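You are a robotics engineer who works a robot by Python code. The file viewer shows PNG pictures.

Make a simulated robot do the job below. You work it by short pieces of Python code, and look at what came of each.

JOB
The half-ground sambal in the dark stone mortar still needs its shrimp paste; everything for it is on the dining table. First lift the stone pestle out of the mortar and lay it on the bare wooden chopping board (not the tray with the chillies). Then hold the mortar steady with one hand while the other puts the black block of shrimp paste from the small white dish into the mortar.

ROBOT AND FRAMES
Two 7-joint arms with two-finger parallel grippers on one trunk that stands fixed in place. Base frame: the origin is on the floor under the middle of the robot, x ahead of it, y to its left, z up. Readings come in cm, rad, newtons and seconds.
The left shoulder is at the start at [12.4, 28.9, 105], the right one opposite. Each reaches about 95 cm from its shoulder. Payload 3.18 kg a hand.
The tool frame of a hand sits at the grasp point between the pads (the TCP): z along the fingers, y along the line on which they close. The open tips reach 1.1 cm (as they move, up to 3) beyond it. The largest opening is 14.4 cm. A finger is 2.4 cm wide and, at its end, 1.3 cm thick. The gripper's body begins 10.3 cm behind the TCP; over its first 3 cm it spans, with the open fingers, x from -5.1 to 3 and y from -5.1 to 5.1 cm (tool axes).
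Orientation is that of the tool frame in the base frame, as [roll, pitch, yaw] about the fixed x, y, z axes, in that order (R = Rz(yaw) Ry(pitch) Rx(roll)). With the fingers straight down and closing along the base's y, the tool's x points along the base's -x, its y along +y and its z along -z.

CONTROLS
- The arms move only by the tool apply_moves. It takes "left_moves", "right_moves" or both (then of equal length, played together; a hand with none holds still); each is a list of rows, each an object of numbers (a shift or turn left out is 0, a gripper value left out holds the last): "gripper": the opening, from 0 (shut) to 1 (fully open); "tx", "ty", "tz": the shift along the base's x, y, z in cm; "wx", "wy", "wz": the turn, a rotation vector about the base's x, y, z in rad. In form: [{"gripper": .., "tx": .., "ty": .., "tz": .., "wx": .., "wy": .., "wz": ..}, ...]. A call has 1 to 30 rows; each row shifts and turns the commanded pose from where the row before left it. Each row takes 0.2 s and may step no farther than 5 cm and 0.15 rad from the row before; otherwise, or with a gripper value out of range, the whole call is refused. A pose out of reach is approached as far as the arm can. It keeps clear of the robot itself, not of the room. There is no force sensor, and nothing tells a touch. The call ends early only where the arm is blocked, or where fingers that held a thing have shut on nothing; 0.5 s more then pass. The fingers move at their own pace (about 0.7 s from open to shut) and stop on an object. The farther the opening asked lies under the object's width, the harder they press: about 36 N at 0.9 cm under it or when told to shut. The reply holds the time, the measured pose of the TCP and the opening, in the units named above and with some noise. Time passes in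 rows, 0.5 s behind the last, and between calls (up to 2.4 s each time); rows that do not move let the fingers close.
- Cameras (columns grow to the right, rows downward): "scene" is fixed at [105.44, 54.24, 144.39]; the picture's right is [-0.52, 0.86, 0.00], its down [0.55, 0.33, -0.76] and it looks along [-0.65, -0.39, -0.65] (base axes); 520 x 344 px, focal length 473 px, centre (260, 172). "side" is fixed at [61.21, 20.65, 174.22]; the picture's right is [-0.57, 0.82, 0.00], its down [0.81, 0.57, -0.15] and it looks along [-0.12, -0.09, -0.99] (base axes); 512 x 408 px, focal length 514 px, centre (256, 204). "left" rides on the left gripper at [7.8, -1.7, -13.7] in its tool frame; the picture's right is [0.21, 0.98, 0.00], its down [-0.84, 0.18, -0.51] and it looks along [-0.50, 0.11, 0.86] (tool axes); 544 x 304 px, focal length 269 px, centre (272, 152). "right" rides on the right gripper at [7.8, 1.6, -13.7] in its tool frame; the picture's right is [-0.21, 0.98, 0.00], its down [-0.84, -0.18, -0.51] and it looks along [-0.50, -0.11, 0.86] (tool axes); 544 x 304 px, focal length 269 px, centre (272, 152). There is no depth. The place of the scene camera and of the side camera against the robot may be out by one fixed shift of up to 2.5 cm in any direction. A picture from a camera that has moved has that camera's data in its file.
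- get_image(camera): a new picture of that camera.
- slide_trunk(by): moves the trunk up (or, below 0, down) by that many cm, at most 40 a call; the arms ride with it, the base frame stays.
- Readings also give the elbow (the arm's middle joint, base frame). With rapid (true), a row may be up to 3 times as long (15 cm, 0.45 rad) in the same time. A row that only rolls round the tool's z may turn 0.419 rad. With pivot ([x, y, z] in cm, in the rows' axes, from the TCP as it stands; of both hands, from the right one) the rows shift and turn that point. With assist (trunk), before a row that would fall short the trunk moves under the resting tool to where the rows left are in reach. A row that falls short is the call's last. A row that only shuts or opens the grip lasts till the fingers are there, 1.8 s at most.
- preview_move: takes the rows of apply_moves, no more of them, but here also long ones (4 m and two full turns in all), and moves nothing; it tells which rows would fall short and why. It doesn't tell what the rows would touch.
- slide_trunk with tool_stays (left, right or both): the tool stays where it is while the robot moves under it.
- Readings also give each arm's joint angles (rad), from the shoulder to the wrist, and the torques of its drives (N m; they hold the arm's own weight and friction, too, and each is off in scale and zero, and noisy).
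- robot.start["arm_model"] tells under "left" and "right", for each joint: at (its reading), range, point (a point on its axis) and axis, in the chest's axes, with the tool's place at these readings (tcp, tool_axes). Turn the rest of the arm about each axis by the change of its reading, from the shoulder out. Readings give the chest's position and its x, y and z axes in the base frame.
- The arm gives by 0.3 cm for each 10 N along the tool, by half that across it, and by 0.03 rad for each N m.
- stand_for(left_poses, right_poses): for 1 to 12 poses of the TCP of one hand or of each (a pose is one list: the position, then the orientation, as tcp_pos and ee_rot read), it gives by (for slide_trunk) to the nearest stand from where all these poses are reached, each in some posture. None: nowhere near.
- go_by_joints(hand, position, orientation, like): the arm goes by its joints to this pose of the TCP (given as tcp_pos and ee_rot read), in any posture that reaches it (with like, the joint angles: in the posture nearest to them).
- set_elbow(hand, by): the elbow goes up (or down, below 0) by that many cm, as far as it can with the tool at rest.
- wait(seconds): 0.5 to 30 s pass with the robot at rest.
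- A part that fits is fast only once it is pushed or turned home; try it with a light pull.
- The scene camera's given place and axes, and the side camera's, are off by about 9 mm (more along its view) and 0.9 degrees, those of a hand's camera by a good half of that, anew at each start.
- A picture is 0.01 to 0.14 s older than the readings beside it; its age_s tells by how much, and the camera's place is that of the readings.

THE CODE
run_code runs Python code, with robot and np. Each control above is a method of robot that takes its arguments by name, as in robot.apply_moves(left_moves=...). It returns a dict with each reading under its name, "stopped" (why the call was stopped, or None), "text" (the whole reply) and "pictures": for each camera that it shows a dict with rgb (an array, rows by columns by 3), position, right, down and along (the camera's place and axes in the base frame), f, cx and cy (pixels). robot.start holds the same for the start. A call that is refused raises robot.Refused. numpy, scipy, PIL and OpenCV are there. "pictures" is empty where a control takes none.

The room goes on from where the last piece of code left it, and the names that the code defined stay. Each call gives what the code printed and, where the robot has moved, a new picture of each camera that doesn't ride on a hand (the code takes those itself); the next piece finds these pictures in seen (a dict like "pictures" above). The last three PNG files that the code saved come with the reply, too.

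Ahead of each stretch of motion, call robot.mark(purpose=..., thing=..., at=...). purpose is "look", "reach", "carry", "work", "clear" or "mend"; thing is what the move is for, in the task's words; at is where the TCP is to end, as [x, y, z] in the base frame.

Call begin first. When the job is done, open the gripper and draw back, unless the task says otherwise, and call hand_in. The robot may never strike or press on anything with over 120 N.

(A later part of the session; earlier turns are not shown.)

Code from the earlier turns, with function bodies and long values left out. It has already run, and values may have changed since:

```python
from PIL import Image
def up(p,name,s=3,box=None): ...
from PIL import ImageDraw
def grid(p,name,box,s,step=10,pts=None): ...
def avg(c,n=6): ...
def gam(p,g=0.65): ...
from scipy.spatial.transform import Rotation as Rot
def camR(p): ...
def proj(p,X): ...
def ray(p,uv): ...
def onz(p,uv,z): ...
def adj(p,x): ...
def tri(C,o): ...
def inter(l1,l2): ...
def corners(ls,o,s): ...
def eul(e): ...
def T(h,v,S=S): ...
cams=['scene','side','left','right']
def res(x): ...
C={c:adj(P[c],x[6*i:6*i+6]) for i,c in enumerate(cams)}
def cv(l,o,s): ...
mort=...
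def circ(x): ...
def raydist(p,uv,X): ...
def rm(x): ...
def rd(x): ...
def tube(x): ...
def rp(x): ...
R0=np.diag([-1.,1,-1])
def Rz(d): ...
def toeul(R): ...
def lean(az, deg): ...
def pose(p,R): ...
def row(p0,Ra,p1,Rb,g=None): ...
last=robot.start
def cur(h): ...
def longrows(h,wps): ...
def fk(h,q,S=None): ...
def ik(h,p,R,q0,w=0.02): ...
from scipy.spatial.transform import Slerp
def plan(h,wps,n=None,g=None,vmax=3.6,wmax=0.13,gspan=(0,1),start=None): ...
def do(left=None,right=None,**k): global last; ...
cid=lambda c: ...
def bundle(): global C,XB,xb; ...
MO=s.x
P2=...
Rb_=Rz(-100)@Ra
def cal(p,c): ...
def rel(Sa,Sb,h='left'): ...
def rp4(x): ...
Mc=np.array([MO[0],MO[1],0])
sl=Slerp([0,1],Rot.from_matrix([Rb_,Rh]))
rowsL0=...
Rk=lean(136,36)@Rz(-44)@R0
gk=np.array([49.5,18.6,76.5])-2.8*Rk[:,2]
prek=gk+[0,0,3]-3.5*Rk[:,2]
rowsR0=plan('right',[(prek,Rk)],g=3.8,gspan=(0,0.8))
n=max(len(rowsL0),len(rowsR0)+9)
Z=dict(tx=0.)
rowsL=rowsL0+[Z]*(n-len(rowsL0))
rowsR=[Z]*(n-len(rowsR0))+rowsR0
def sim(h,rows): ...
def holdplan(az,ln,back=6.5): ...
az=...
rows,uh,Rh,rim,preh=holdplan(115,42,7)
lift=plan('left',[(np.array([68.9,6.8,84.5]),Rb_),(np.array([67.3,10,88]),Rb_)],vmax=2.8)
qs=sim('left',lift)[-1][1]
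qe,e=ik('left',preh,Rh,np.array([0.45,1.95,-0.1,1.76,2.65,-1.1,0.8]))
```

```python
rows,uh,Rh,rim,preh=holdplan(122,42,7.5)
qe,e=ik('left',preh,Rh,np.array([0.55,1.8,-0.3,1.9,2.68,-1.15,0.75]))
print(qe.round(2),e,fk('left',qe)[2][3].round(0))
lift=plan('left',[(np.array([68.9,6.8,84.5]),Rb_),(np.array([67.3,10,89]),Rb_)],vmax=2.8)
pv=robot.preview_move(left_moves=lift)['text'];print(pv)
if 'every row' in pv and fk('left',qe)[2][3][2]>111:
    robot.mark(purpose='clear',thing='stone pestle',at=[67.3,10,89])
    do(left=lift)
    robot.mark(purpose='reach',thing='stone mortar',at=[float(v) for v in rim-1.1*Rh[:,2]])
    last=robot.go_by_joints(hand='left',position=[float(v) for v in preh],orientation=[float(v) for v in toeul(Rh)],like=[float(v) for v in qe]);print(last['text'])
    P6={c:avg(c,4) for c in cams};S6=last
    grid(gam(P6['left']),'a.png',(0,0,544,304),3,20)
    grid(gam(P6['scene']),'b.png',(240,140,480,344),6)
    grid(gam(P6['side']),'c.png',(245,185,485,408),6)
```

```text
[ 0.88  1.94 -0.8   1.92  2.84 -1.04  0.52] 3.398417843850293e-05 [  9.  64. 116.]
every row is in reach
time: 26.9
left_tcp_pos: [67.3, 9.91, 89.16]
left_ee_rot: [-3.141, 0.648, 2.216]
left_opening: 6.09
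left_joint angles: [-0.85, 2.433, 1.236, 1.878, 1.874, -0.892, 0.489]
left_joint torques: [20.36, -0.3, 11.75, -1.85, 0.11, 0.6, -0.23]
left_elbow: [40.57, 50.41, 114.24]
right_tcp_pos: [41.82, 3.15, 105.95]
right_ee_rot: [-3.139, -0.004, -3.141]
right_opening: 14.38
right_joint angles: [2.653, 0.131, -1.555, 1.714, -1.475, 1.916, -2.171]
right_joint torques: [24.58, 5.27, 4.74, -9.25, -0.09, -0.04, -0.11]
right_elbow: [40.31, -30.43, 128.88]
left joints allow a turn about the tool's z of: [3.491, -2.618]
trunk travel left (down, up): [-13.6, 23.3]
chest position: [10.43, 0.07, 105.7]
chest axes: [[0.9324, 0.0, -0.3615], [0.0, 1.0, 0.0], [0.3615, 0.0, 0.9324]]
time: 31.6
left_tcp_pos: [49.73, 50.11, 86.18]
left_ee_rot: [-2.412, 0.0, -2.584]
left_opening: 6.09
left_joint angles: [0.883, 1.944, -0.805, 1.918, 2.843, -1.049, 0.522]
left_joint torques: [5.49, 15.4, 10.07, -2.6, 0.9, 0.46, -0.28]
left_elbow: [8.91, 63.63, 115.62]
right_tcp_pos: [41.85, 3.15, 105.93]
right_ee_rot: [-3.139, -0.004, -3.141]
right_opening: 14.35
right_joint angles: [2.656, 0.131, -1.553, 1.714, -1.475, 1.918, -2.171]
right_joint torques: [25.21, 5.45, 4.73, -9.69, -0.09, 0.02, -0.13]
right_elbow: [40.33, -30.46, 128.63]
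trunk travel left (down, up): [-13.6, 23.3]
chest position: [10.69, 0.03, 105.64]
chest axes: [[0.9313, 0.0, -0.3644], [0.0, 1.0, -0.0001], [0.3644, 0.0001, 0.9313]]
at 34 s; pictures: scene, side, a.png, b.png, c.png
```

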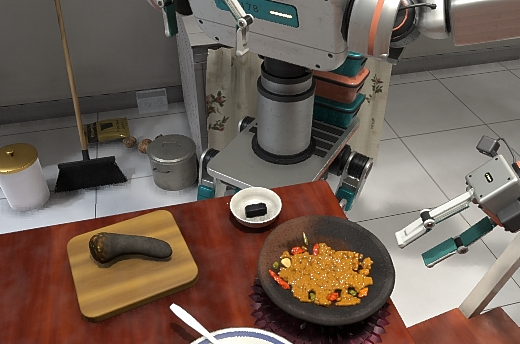

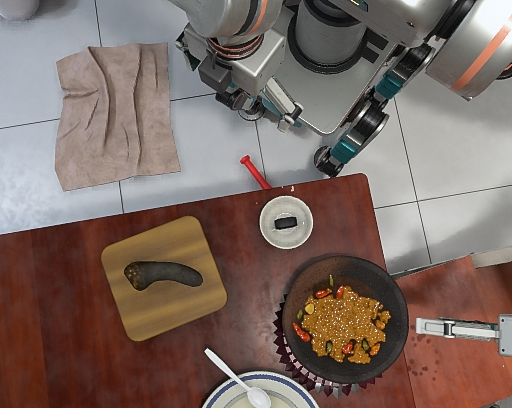

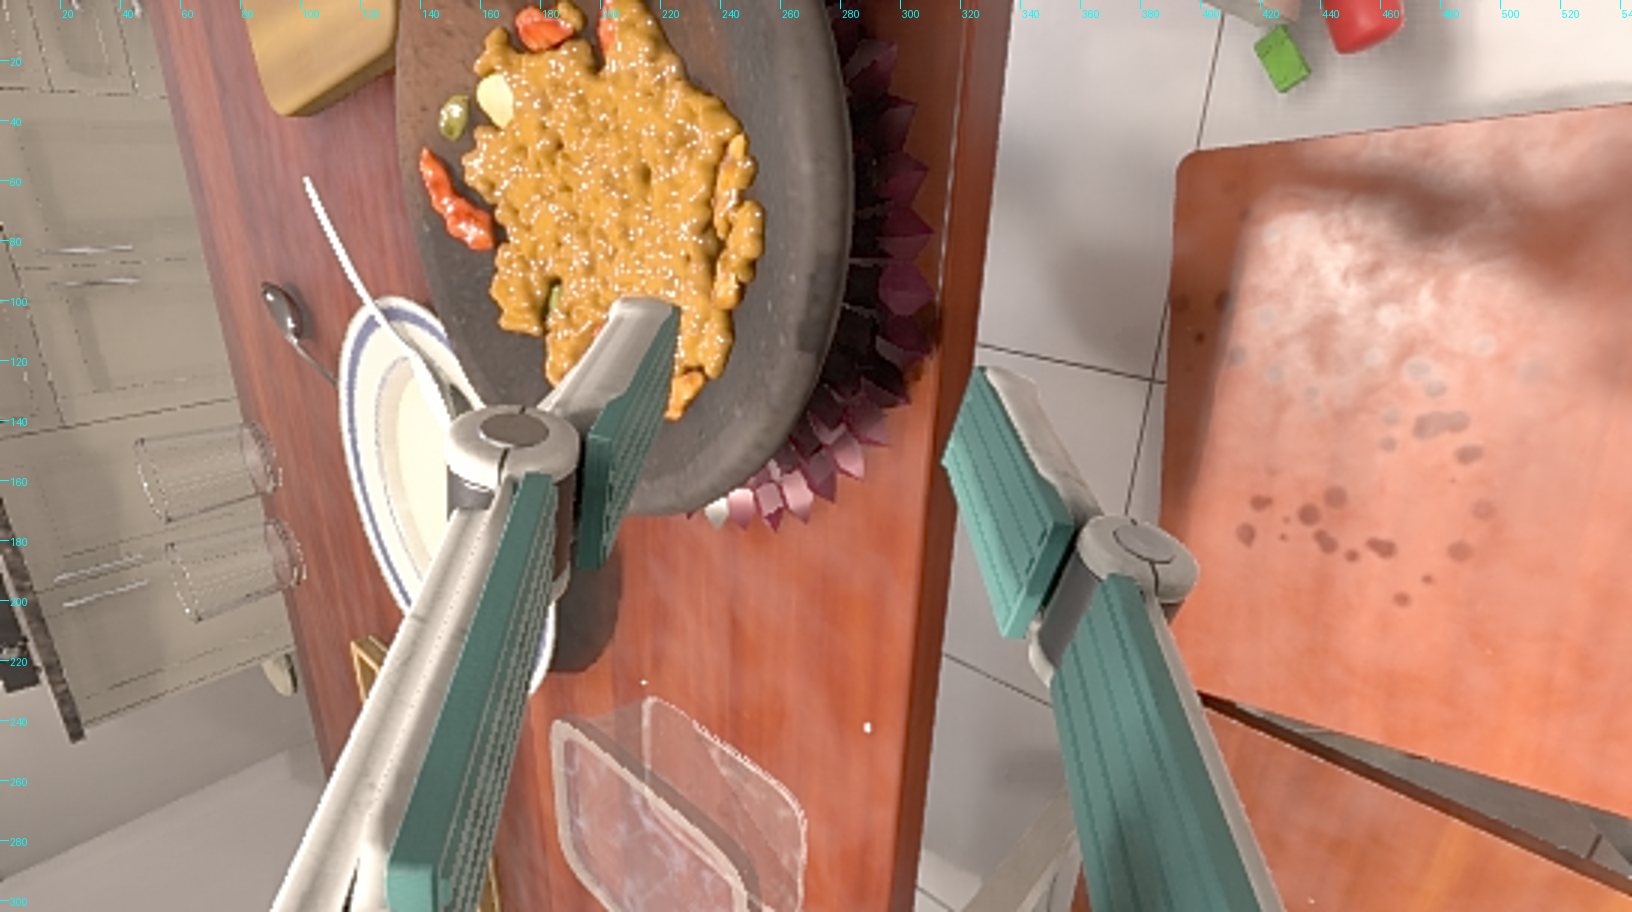

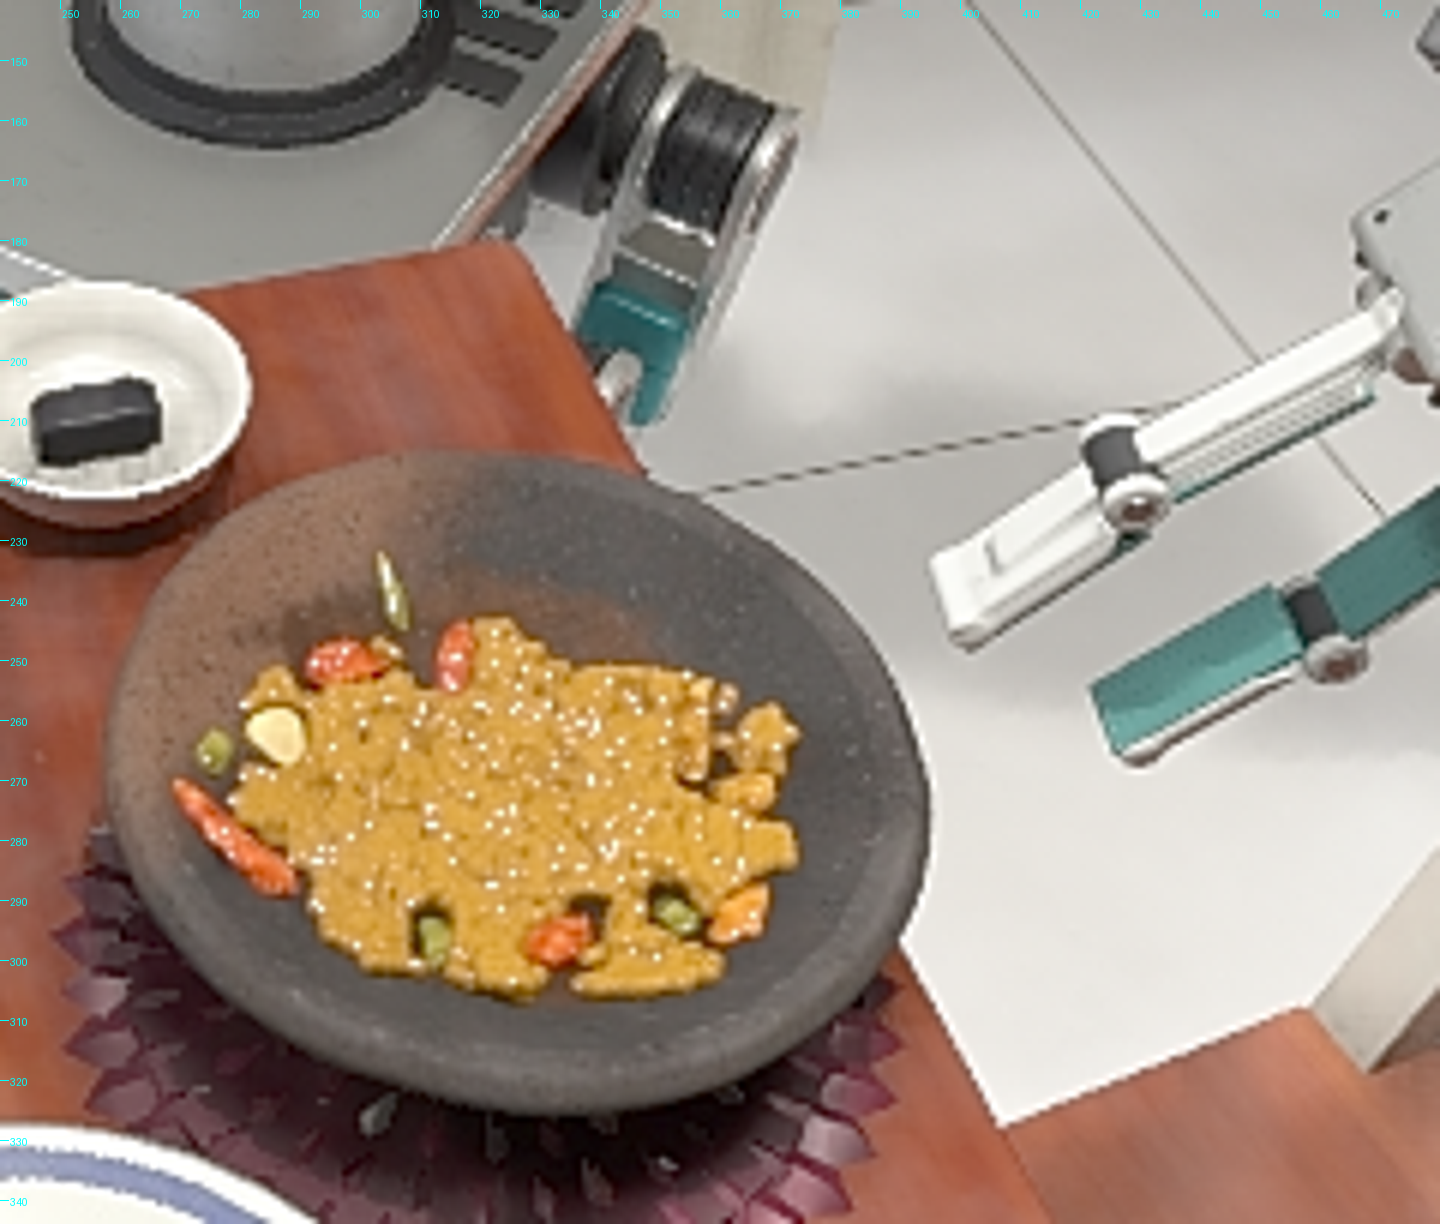

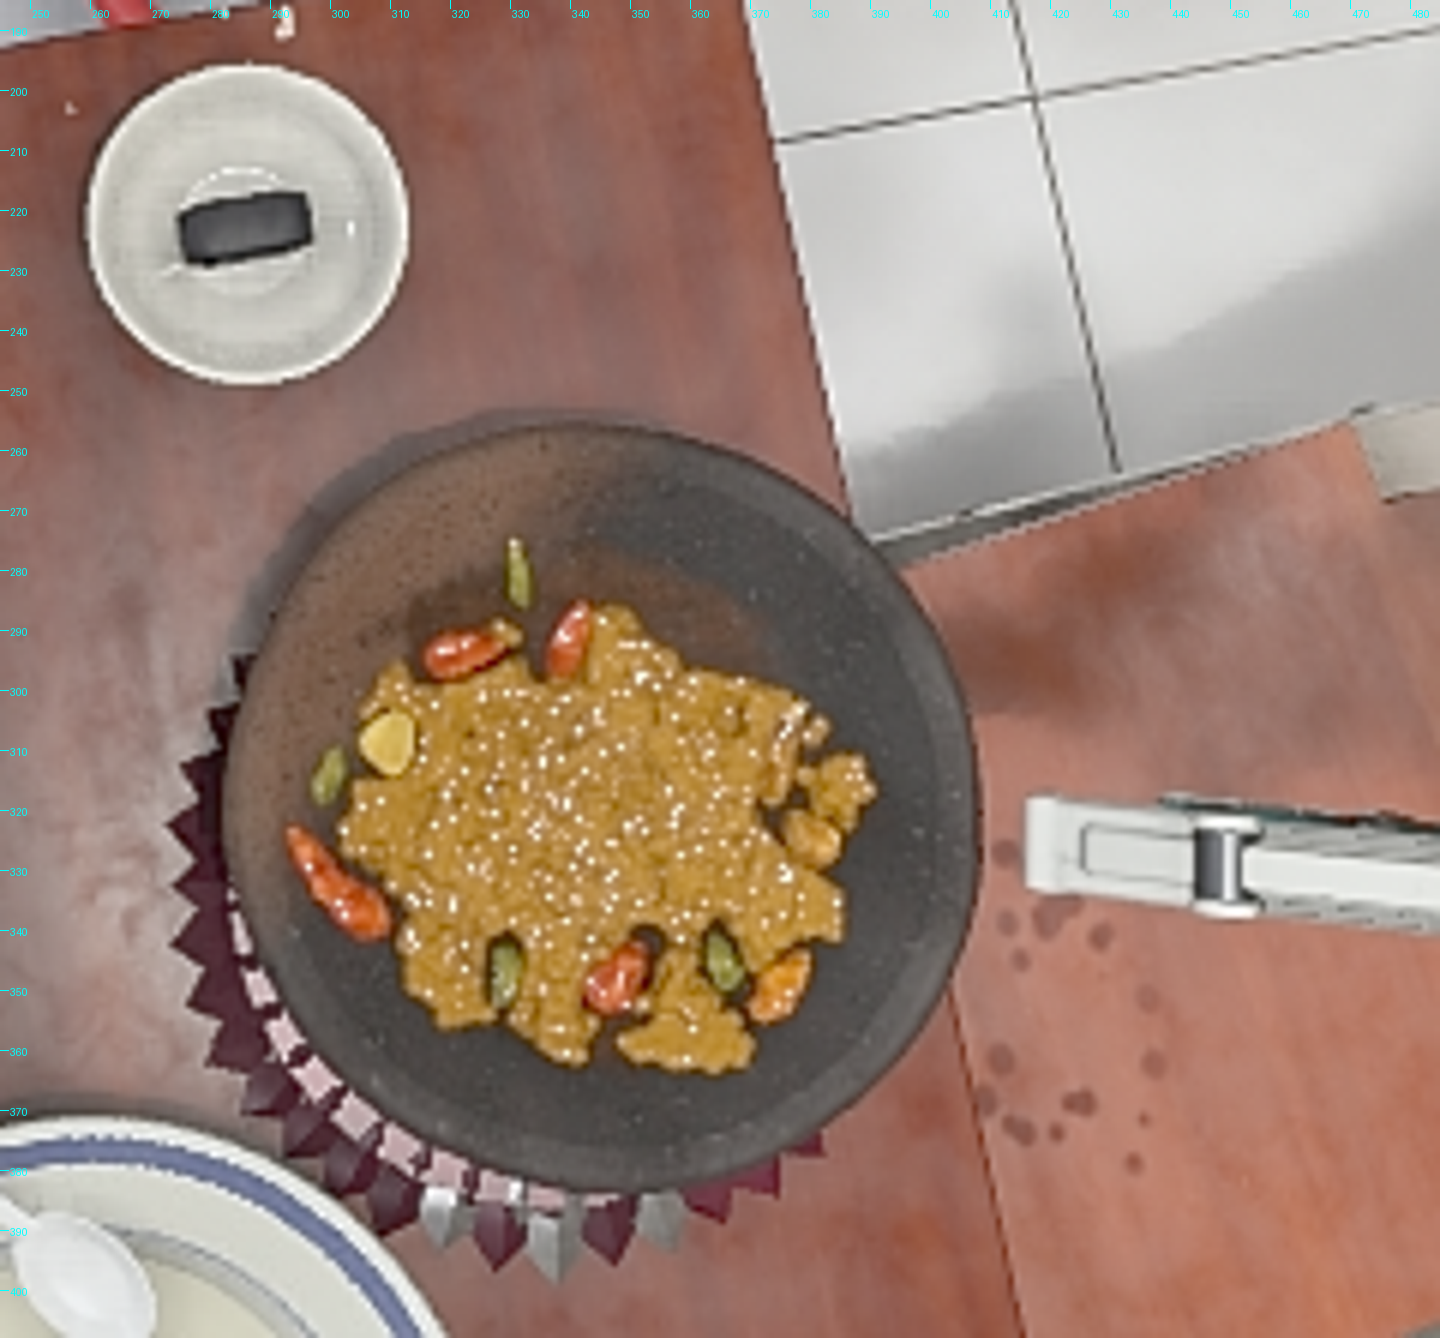

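```python
C6={c:cal(P6[c],c) for c in cams}
for n,uv in dict(garlic=(496,100),g4=(454,117),lr=(480,235),red=(545,30),spoon=(306,179)).items(): print(n,(proj(C6['left'],XB[n])*3-uv).round(1))
sil6=np.array([(836,10),(848,90),(853,180),(850,260),(838,330),(812,400),(775,455),(730,495)])/3
far6=np.array([(398,20),(394,100),(402,190),(422,280),(450,360)])/3
in6=np.array([(770,20),(788,100),(794,180),(790,260),(775,330),(750,390)])/3
in0=np.array([(700,365),(820,362),(950,398),(1060,465),(1160,555),(1240,665),(1285,790),(1280,920)])/6
ins=cv([(700,478),(800,530),(880,625),(925,740),(935,840),(915,950)],(245,185),6)
C2=cal(P2['left'],'left')
far2=np.array([(1130,588),(1250,567),(1370,528),(1480,455),(1555,370)])/3
im=Image.new('RGB',(1100,900),'white');d=ImageDraw.Draw(im)
f=lambda r,z:((r-5)*100,(85-z)*100)
for r in range(5,17):d.line([f(r,76),f(r,85)],fill=(225,225,225));d.text(f(r,84.9),str(r),fill='black')
for z in range(76,86):d.line([f(5,z),f(16,z)],fill=(225,225,225));d.text(f(5,z),str(z),fill='black')
def draw(p,uvs,col,lim=None):
    for uv in uvs:
        dd=ray(p,uv);X=p['position']+np.outer(np.arange(0,130,0.1),dd);X=X[(X[:,2]>76)&(X[:,2]<85)]
        q=onz(p,uv,80.8)-Mc;a=np.degrees(np.arctan2(q[1],q[0]))
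        if not 85<a<160: continue
        r=np.hypot(X[:,0]-Mc[0],X[:,1]-Mc[1]);d.line([f(a,b) for a,b in zip(r,X[:,2])],fill=col)
draw(C6['left'],sil6,'red');draw(C['left'],mort['left'],'blue');draw(C['side'],mort['side'],'green');draw(C['scene'],mort['scene'],'black');draw(C['left1'],mort['left1'],'purple');draw(C2,far2,'brown')
draw(C6['left'],in6,'orange');draw(C['left'],in0,'cyan');draw(C['side'],ins,'lime')
for n in ['garlic','red','g1','g2','or','g3','lr','i1','i2','g4']:
    x_,y_=f(np.hypot(*(XB[n]-Mc)[:2]),XB[n][2]);d.ellipse([x_-4,y_-4,x_+4,y_+4],fill='black')
im.save('a.png')
grid(gam(P6['left'],0.45),'b.png',(200,0,340,180),7)
```

```text
garlic [-1.   3.1]
g4 [-1.8  3.7]
lr [-1.7  7.2]
red [-7.7  0.2]
spoon [-4.   1.6]
at 34 s; pictures: a.png, b.png
```

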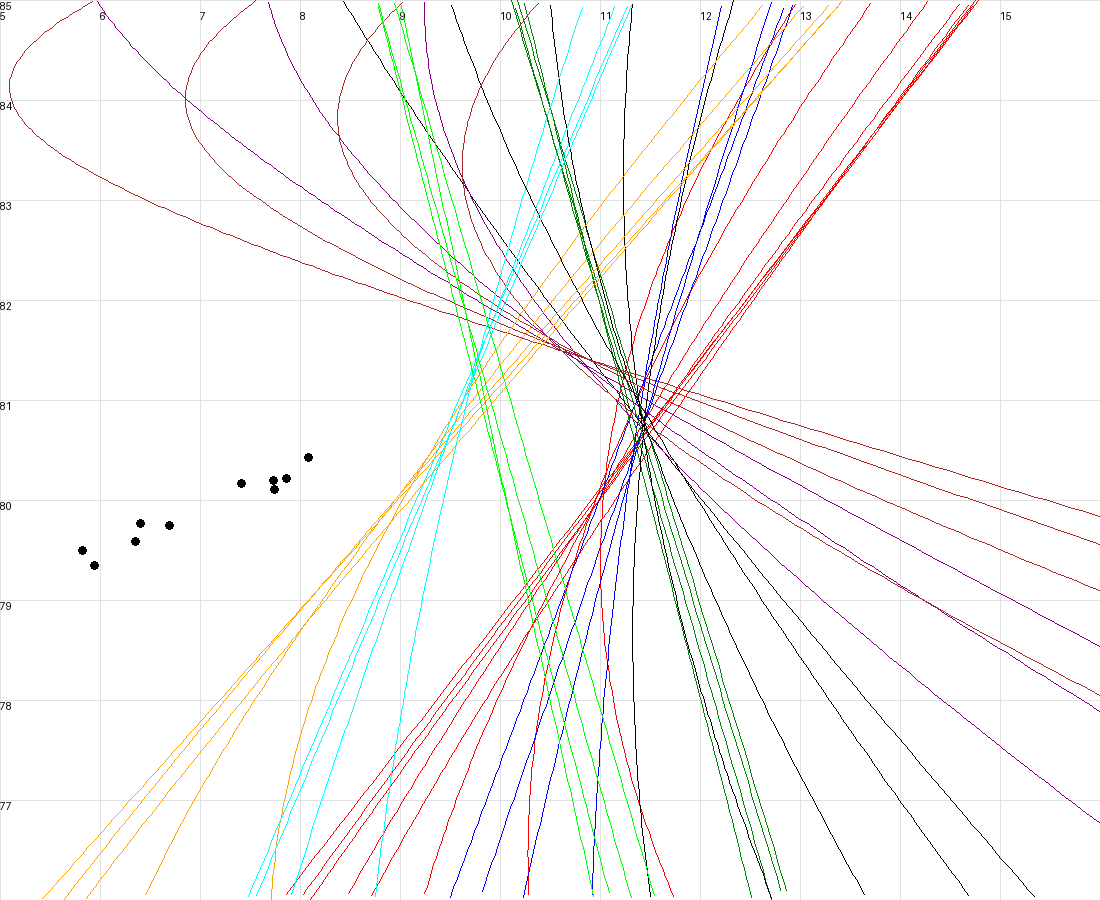

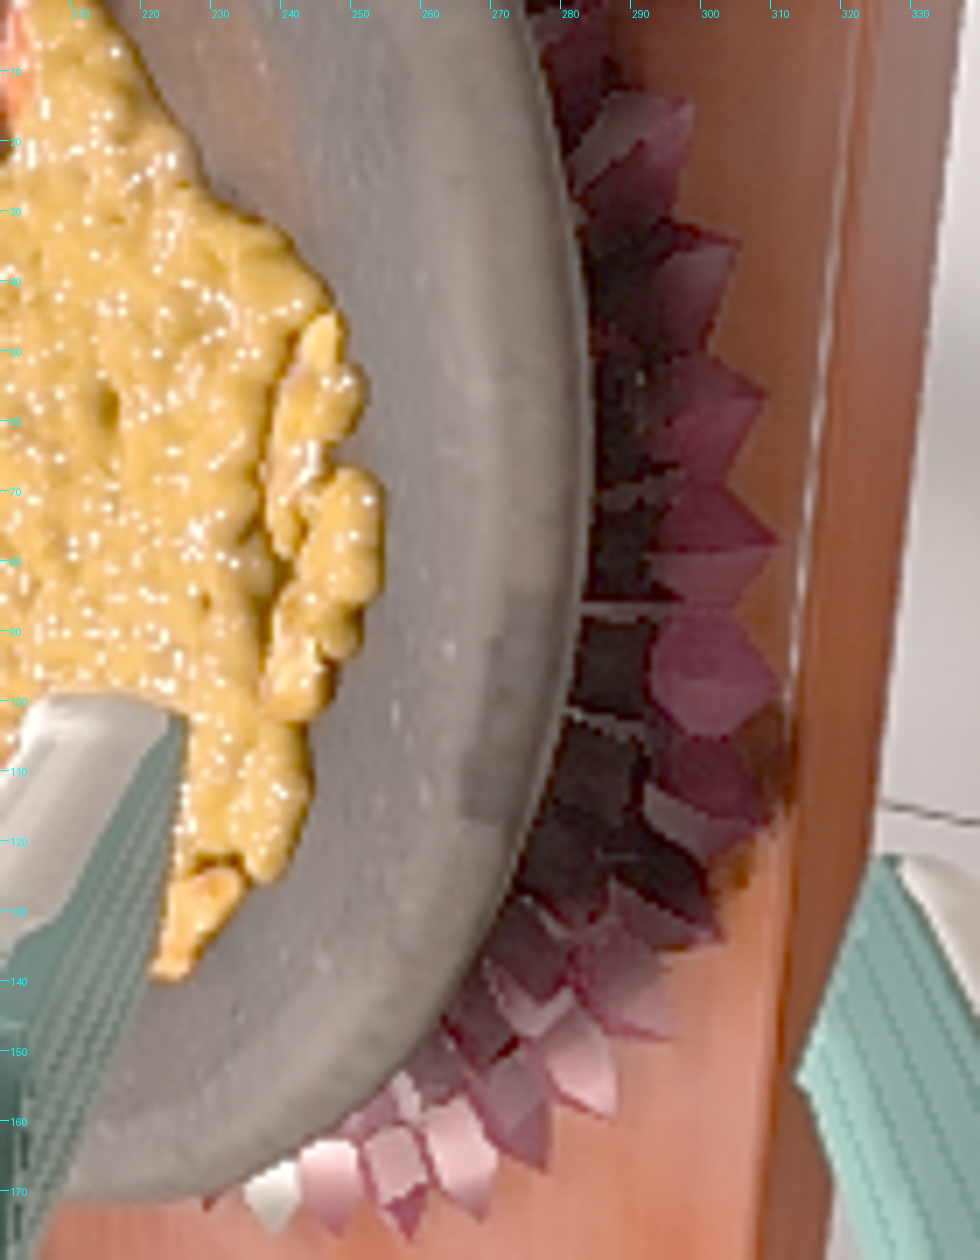

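```python
Rh=lean(122+180,48)@Rz(122-90)@R0
gh=rim-1.4*Rh[:,2]-0.1*Rh[:,1];print(gh,Rh[:,1])
rows=plan('left',[(gh,Rh)],g=3.8,vmax=2.0,gspan=(0,0.9))
pv=robot.preview_move(left_moves=rows)['text'];print(len(rows),pv,*sim('left',rows)[-1])
if 'every row' in pv:
    robot.mark(purpose='reach',thing='stone mortar',at=[float(v) for v in gh])
    do(left=rows)
    if np.linalg.norm(cur('left')[0]-gh)<0.4 and not last['stopped']:
        do(left=[dict(gripper=0.18),dict(gripper=0.13),dict(gripper=0.085)])
    P7={c:avg(c,3) for c in cams};S7=last
    grid(gam(P7['left']),'a.png',(0,0,544,304),3,20)
    grid(gam(P7['scene']),'b.png',(240,140,480,344),6)
    grid(gam(P7['side']),'c.png',(245,185,485,408),6)
```

```text
[51.88102891 46.69337551 81.71109733] [-0.3545852   0.56745494 -0.74314483]
6 every row is in reach [51.9 46.7 81.7] [ 0.9   1.82 -0.9   1.93  2.82 -0.89  0.4 ] [ 11.  65. 112.] [42. 63. 99.] 0.0
time: 35.5
left_tcp_pos: [51.73, 46.7, 81.74]
left_ee_rot: [-2.3, -0.005, -2.582]
left_opening: 3.98
left_joint angles: [0.974, 1.808, -0.956, 1.925, 2.796, -0.911, 0.433]
left_joint torques: [6.4, 13.87, 10.73, -0.83, 0.89, 0.58, -0.21]
left_elbow: [10.53, 64.95, 111.14]
right_tcp_pos: [41.84, 3.15, 105.94]
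right_ee_rot: [-3.139, -0.002, -3.141]
right_opening: 14.39
right_joint angles: [2.656, 0.131, -1.553, 1.714, -1.475, 1.918, -2.171]
right_joint torques: [24.16, 4.98, 5.17, -10.04, -0.03, -0.02, -0.11]
right_elbow: [40.33, -30.46, 128.63]
left joints allow a turn about the tool's z of: [3.665, -2.618]
trunk travel left (down, up): [-13.6, 23.3]
chest position: [10.68, 0.03, 105.65]
chest axes: [[0.9314, -0.0001, -0.364], [0.0, 1.0, -0.0001], [0.364, 0.0001, 0.9314]]
time: 37.1
left_tcp_pos: [51.88, 46.54, 81.93]
left_ee_rot: [-2.294, 0.003, -2.586]
left_opening: 2.12
left_joint angles: [0.977, 1.806, -0.96, 1.925, 2.798, -0.908, 0.421]
left_joint torques: [4.69, 14.23, 8.72, -0.6, 0.55, 0.34, 0.05]
left_elbow: [10.66, 64.99, 110.71]
right_tcp_pos: [41.83, 3.13, 105.92]
right_ee_rot: [-3.139, -0.004, -3.141]
right_opening: 14.39
right_joint angles: [2.655, 0.131, -1.553, 1.714, -1.475, 1.918, -2.171]
right_joint torques: [24.66, 5.58, 4.87, -9.68, -0.07, -0.07, -0.07]
right_elbow: [40.33, -30.46, 128.63]
left joints allow a turn about the tool's z of: [3.665, -2.618]
trunk travel left (down, up): [-13.6, 23.3]
chest position: [10.65, 0.0, 105.66]
chest axes: [[0.9315, 0.0001, -0.3637], [0.0, 1.0, 0.0002], [0.3637, -0.0002, 0.9315]]
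at 41 s; pictures: scene, side, a.png, b.png, c.png
```

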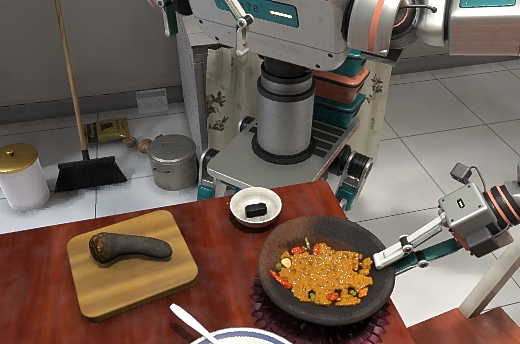

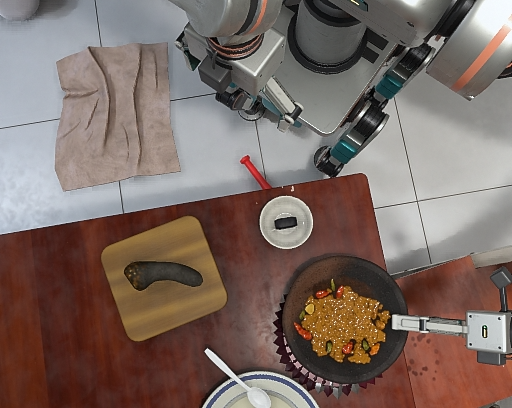

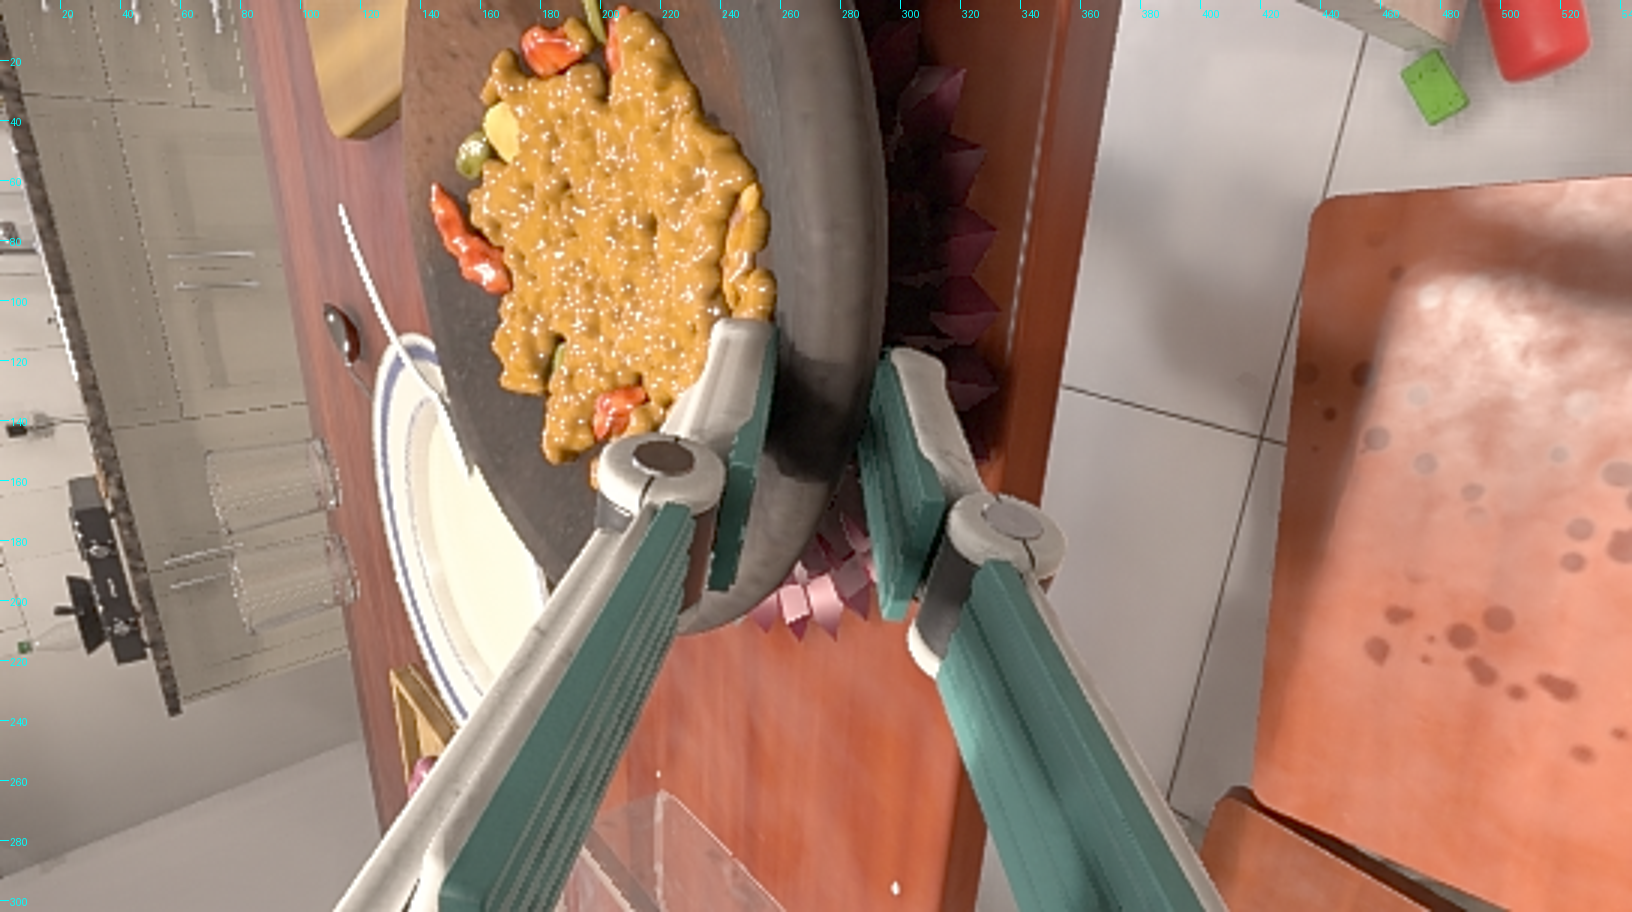

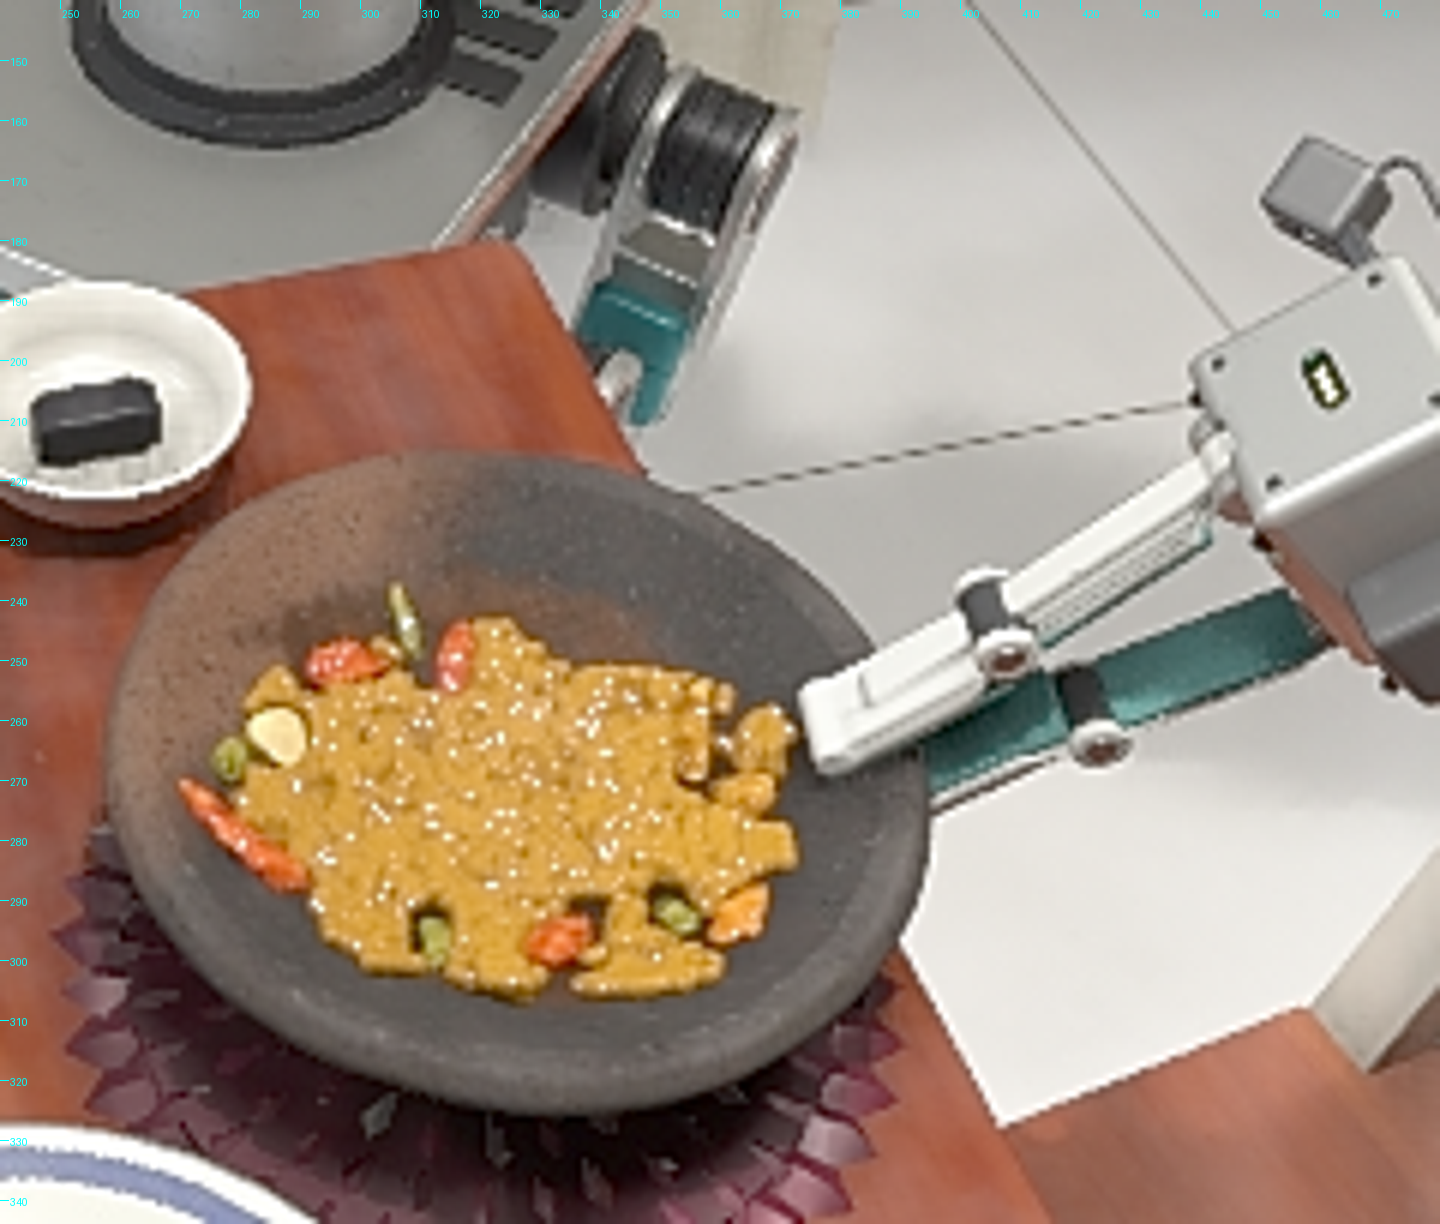

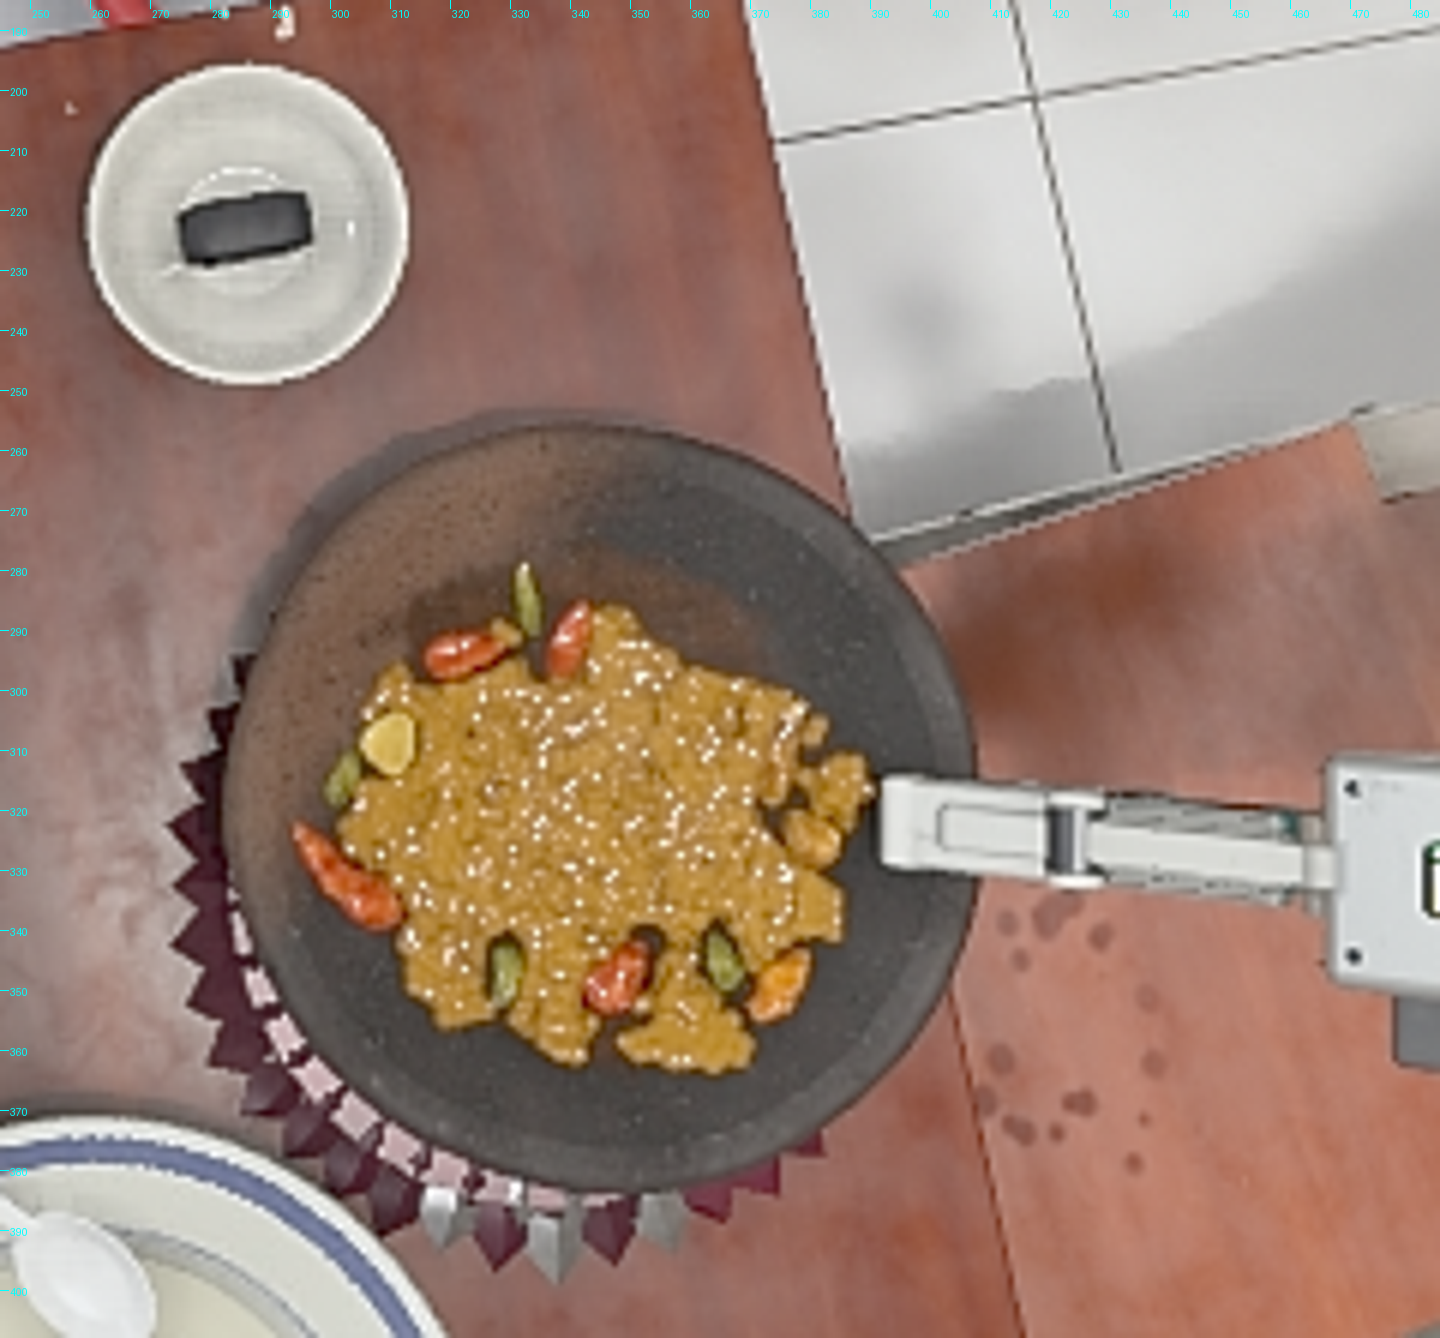

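```python
Rk=lean(136,36)@Rz(-44)@R0
gk=np.array([49.35,18.8,76.6])-3.0*Rk[:,2]
prek=gk+[0,0,2]-3.0*Rk[:,2]
rows=plan('right',[(prek,Rk)],g=3.6,gspan=(0,0.8))
Rd=lean(80,41)@Rz(80-180)@R0;gd=np.array([56.5,34,80.5])-2.8*Rd[:,2]
ex=[row(prek,Rk,gk,Rk),row(gk,Rk,gk+[0,0,7],Rk),row(gk+[0,0,7],Rk,gd+[0,-1,4],Rd),row(gd+[0,-1,4],Rd,gd,Rd)]
pv=robot.preview_move(right_moves=rows+ex)['text'];print(len(rows),pv)
if 'every row' in pv:
    robot.mark(purpose='reach',thing='black block of shrimp paste',at=[float(v) for v in gk])
    do(right=rows)
    P8={c:avg(c,4) for c in cams};S8=last
    grid(gam(P8['right']),'a.png',(0,0,544,304),3,20)
    grid(gam(P8['scene']),'b.png',(180,130,320,250),9)
    grid(gam(P8['side']),'c.png',(200,170,340,290),9)
```

```text
10 every row is in reach
time: 46.2
left_tcp_pos: [51.88, 46.55, 81.93]
left_ee_rot: [-2.294, 0.003, -2.586]
left_opening: 2.12
left_joint angles: [0.979, 1.806, -0.962, 1.925, 2.8, -0.906, 0.419]
left_joint torques: [4.09, 13.92, 9.33, -0.53, 0.66, 0.46, -0.05]
left_elbow: [10.53, 64.79, 110.85]
right_tcp_pos: [51.85, 16.24, 83.55]
right_ee_rot: [3.139, -0.623, 2.369]
right_opening: 3.57
right_joint angles: [1.965, -0.024, -1.635, 1.227, -1.382, 1.504, -1.665]
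right_joint torques: [35.08, 0.51, 6.74, -1.16, 0.83, -0.06, -0.09]
right_elbow: [48.96, -25.02, 105.48]
right joints allow a turn about the tool's z of: [4.014, -1.222]
trunk travel left (down, up): [-13.6, 23.3]
chest position: [10.65, 0.01, 105.66]
chest axes: [[0.9316, 0.0001, -0.3635], [0.0, 1.0, 0.0001], [0.3635, -0.0001, 0.9316]]
at 51 s; pictures: scene, side, a.png, b.png, c.png
```

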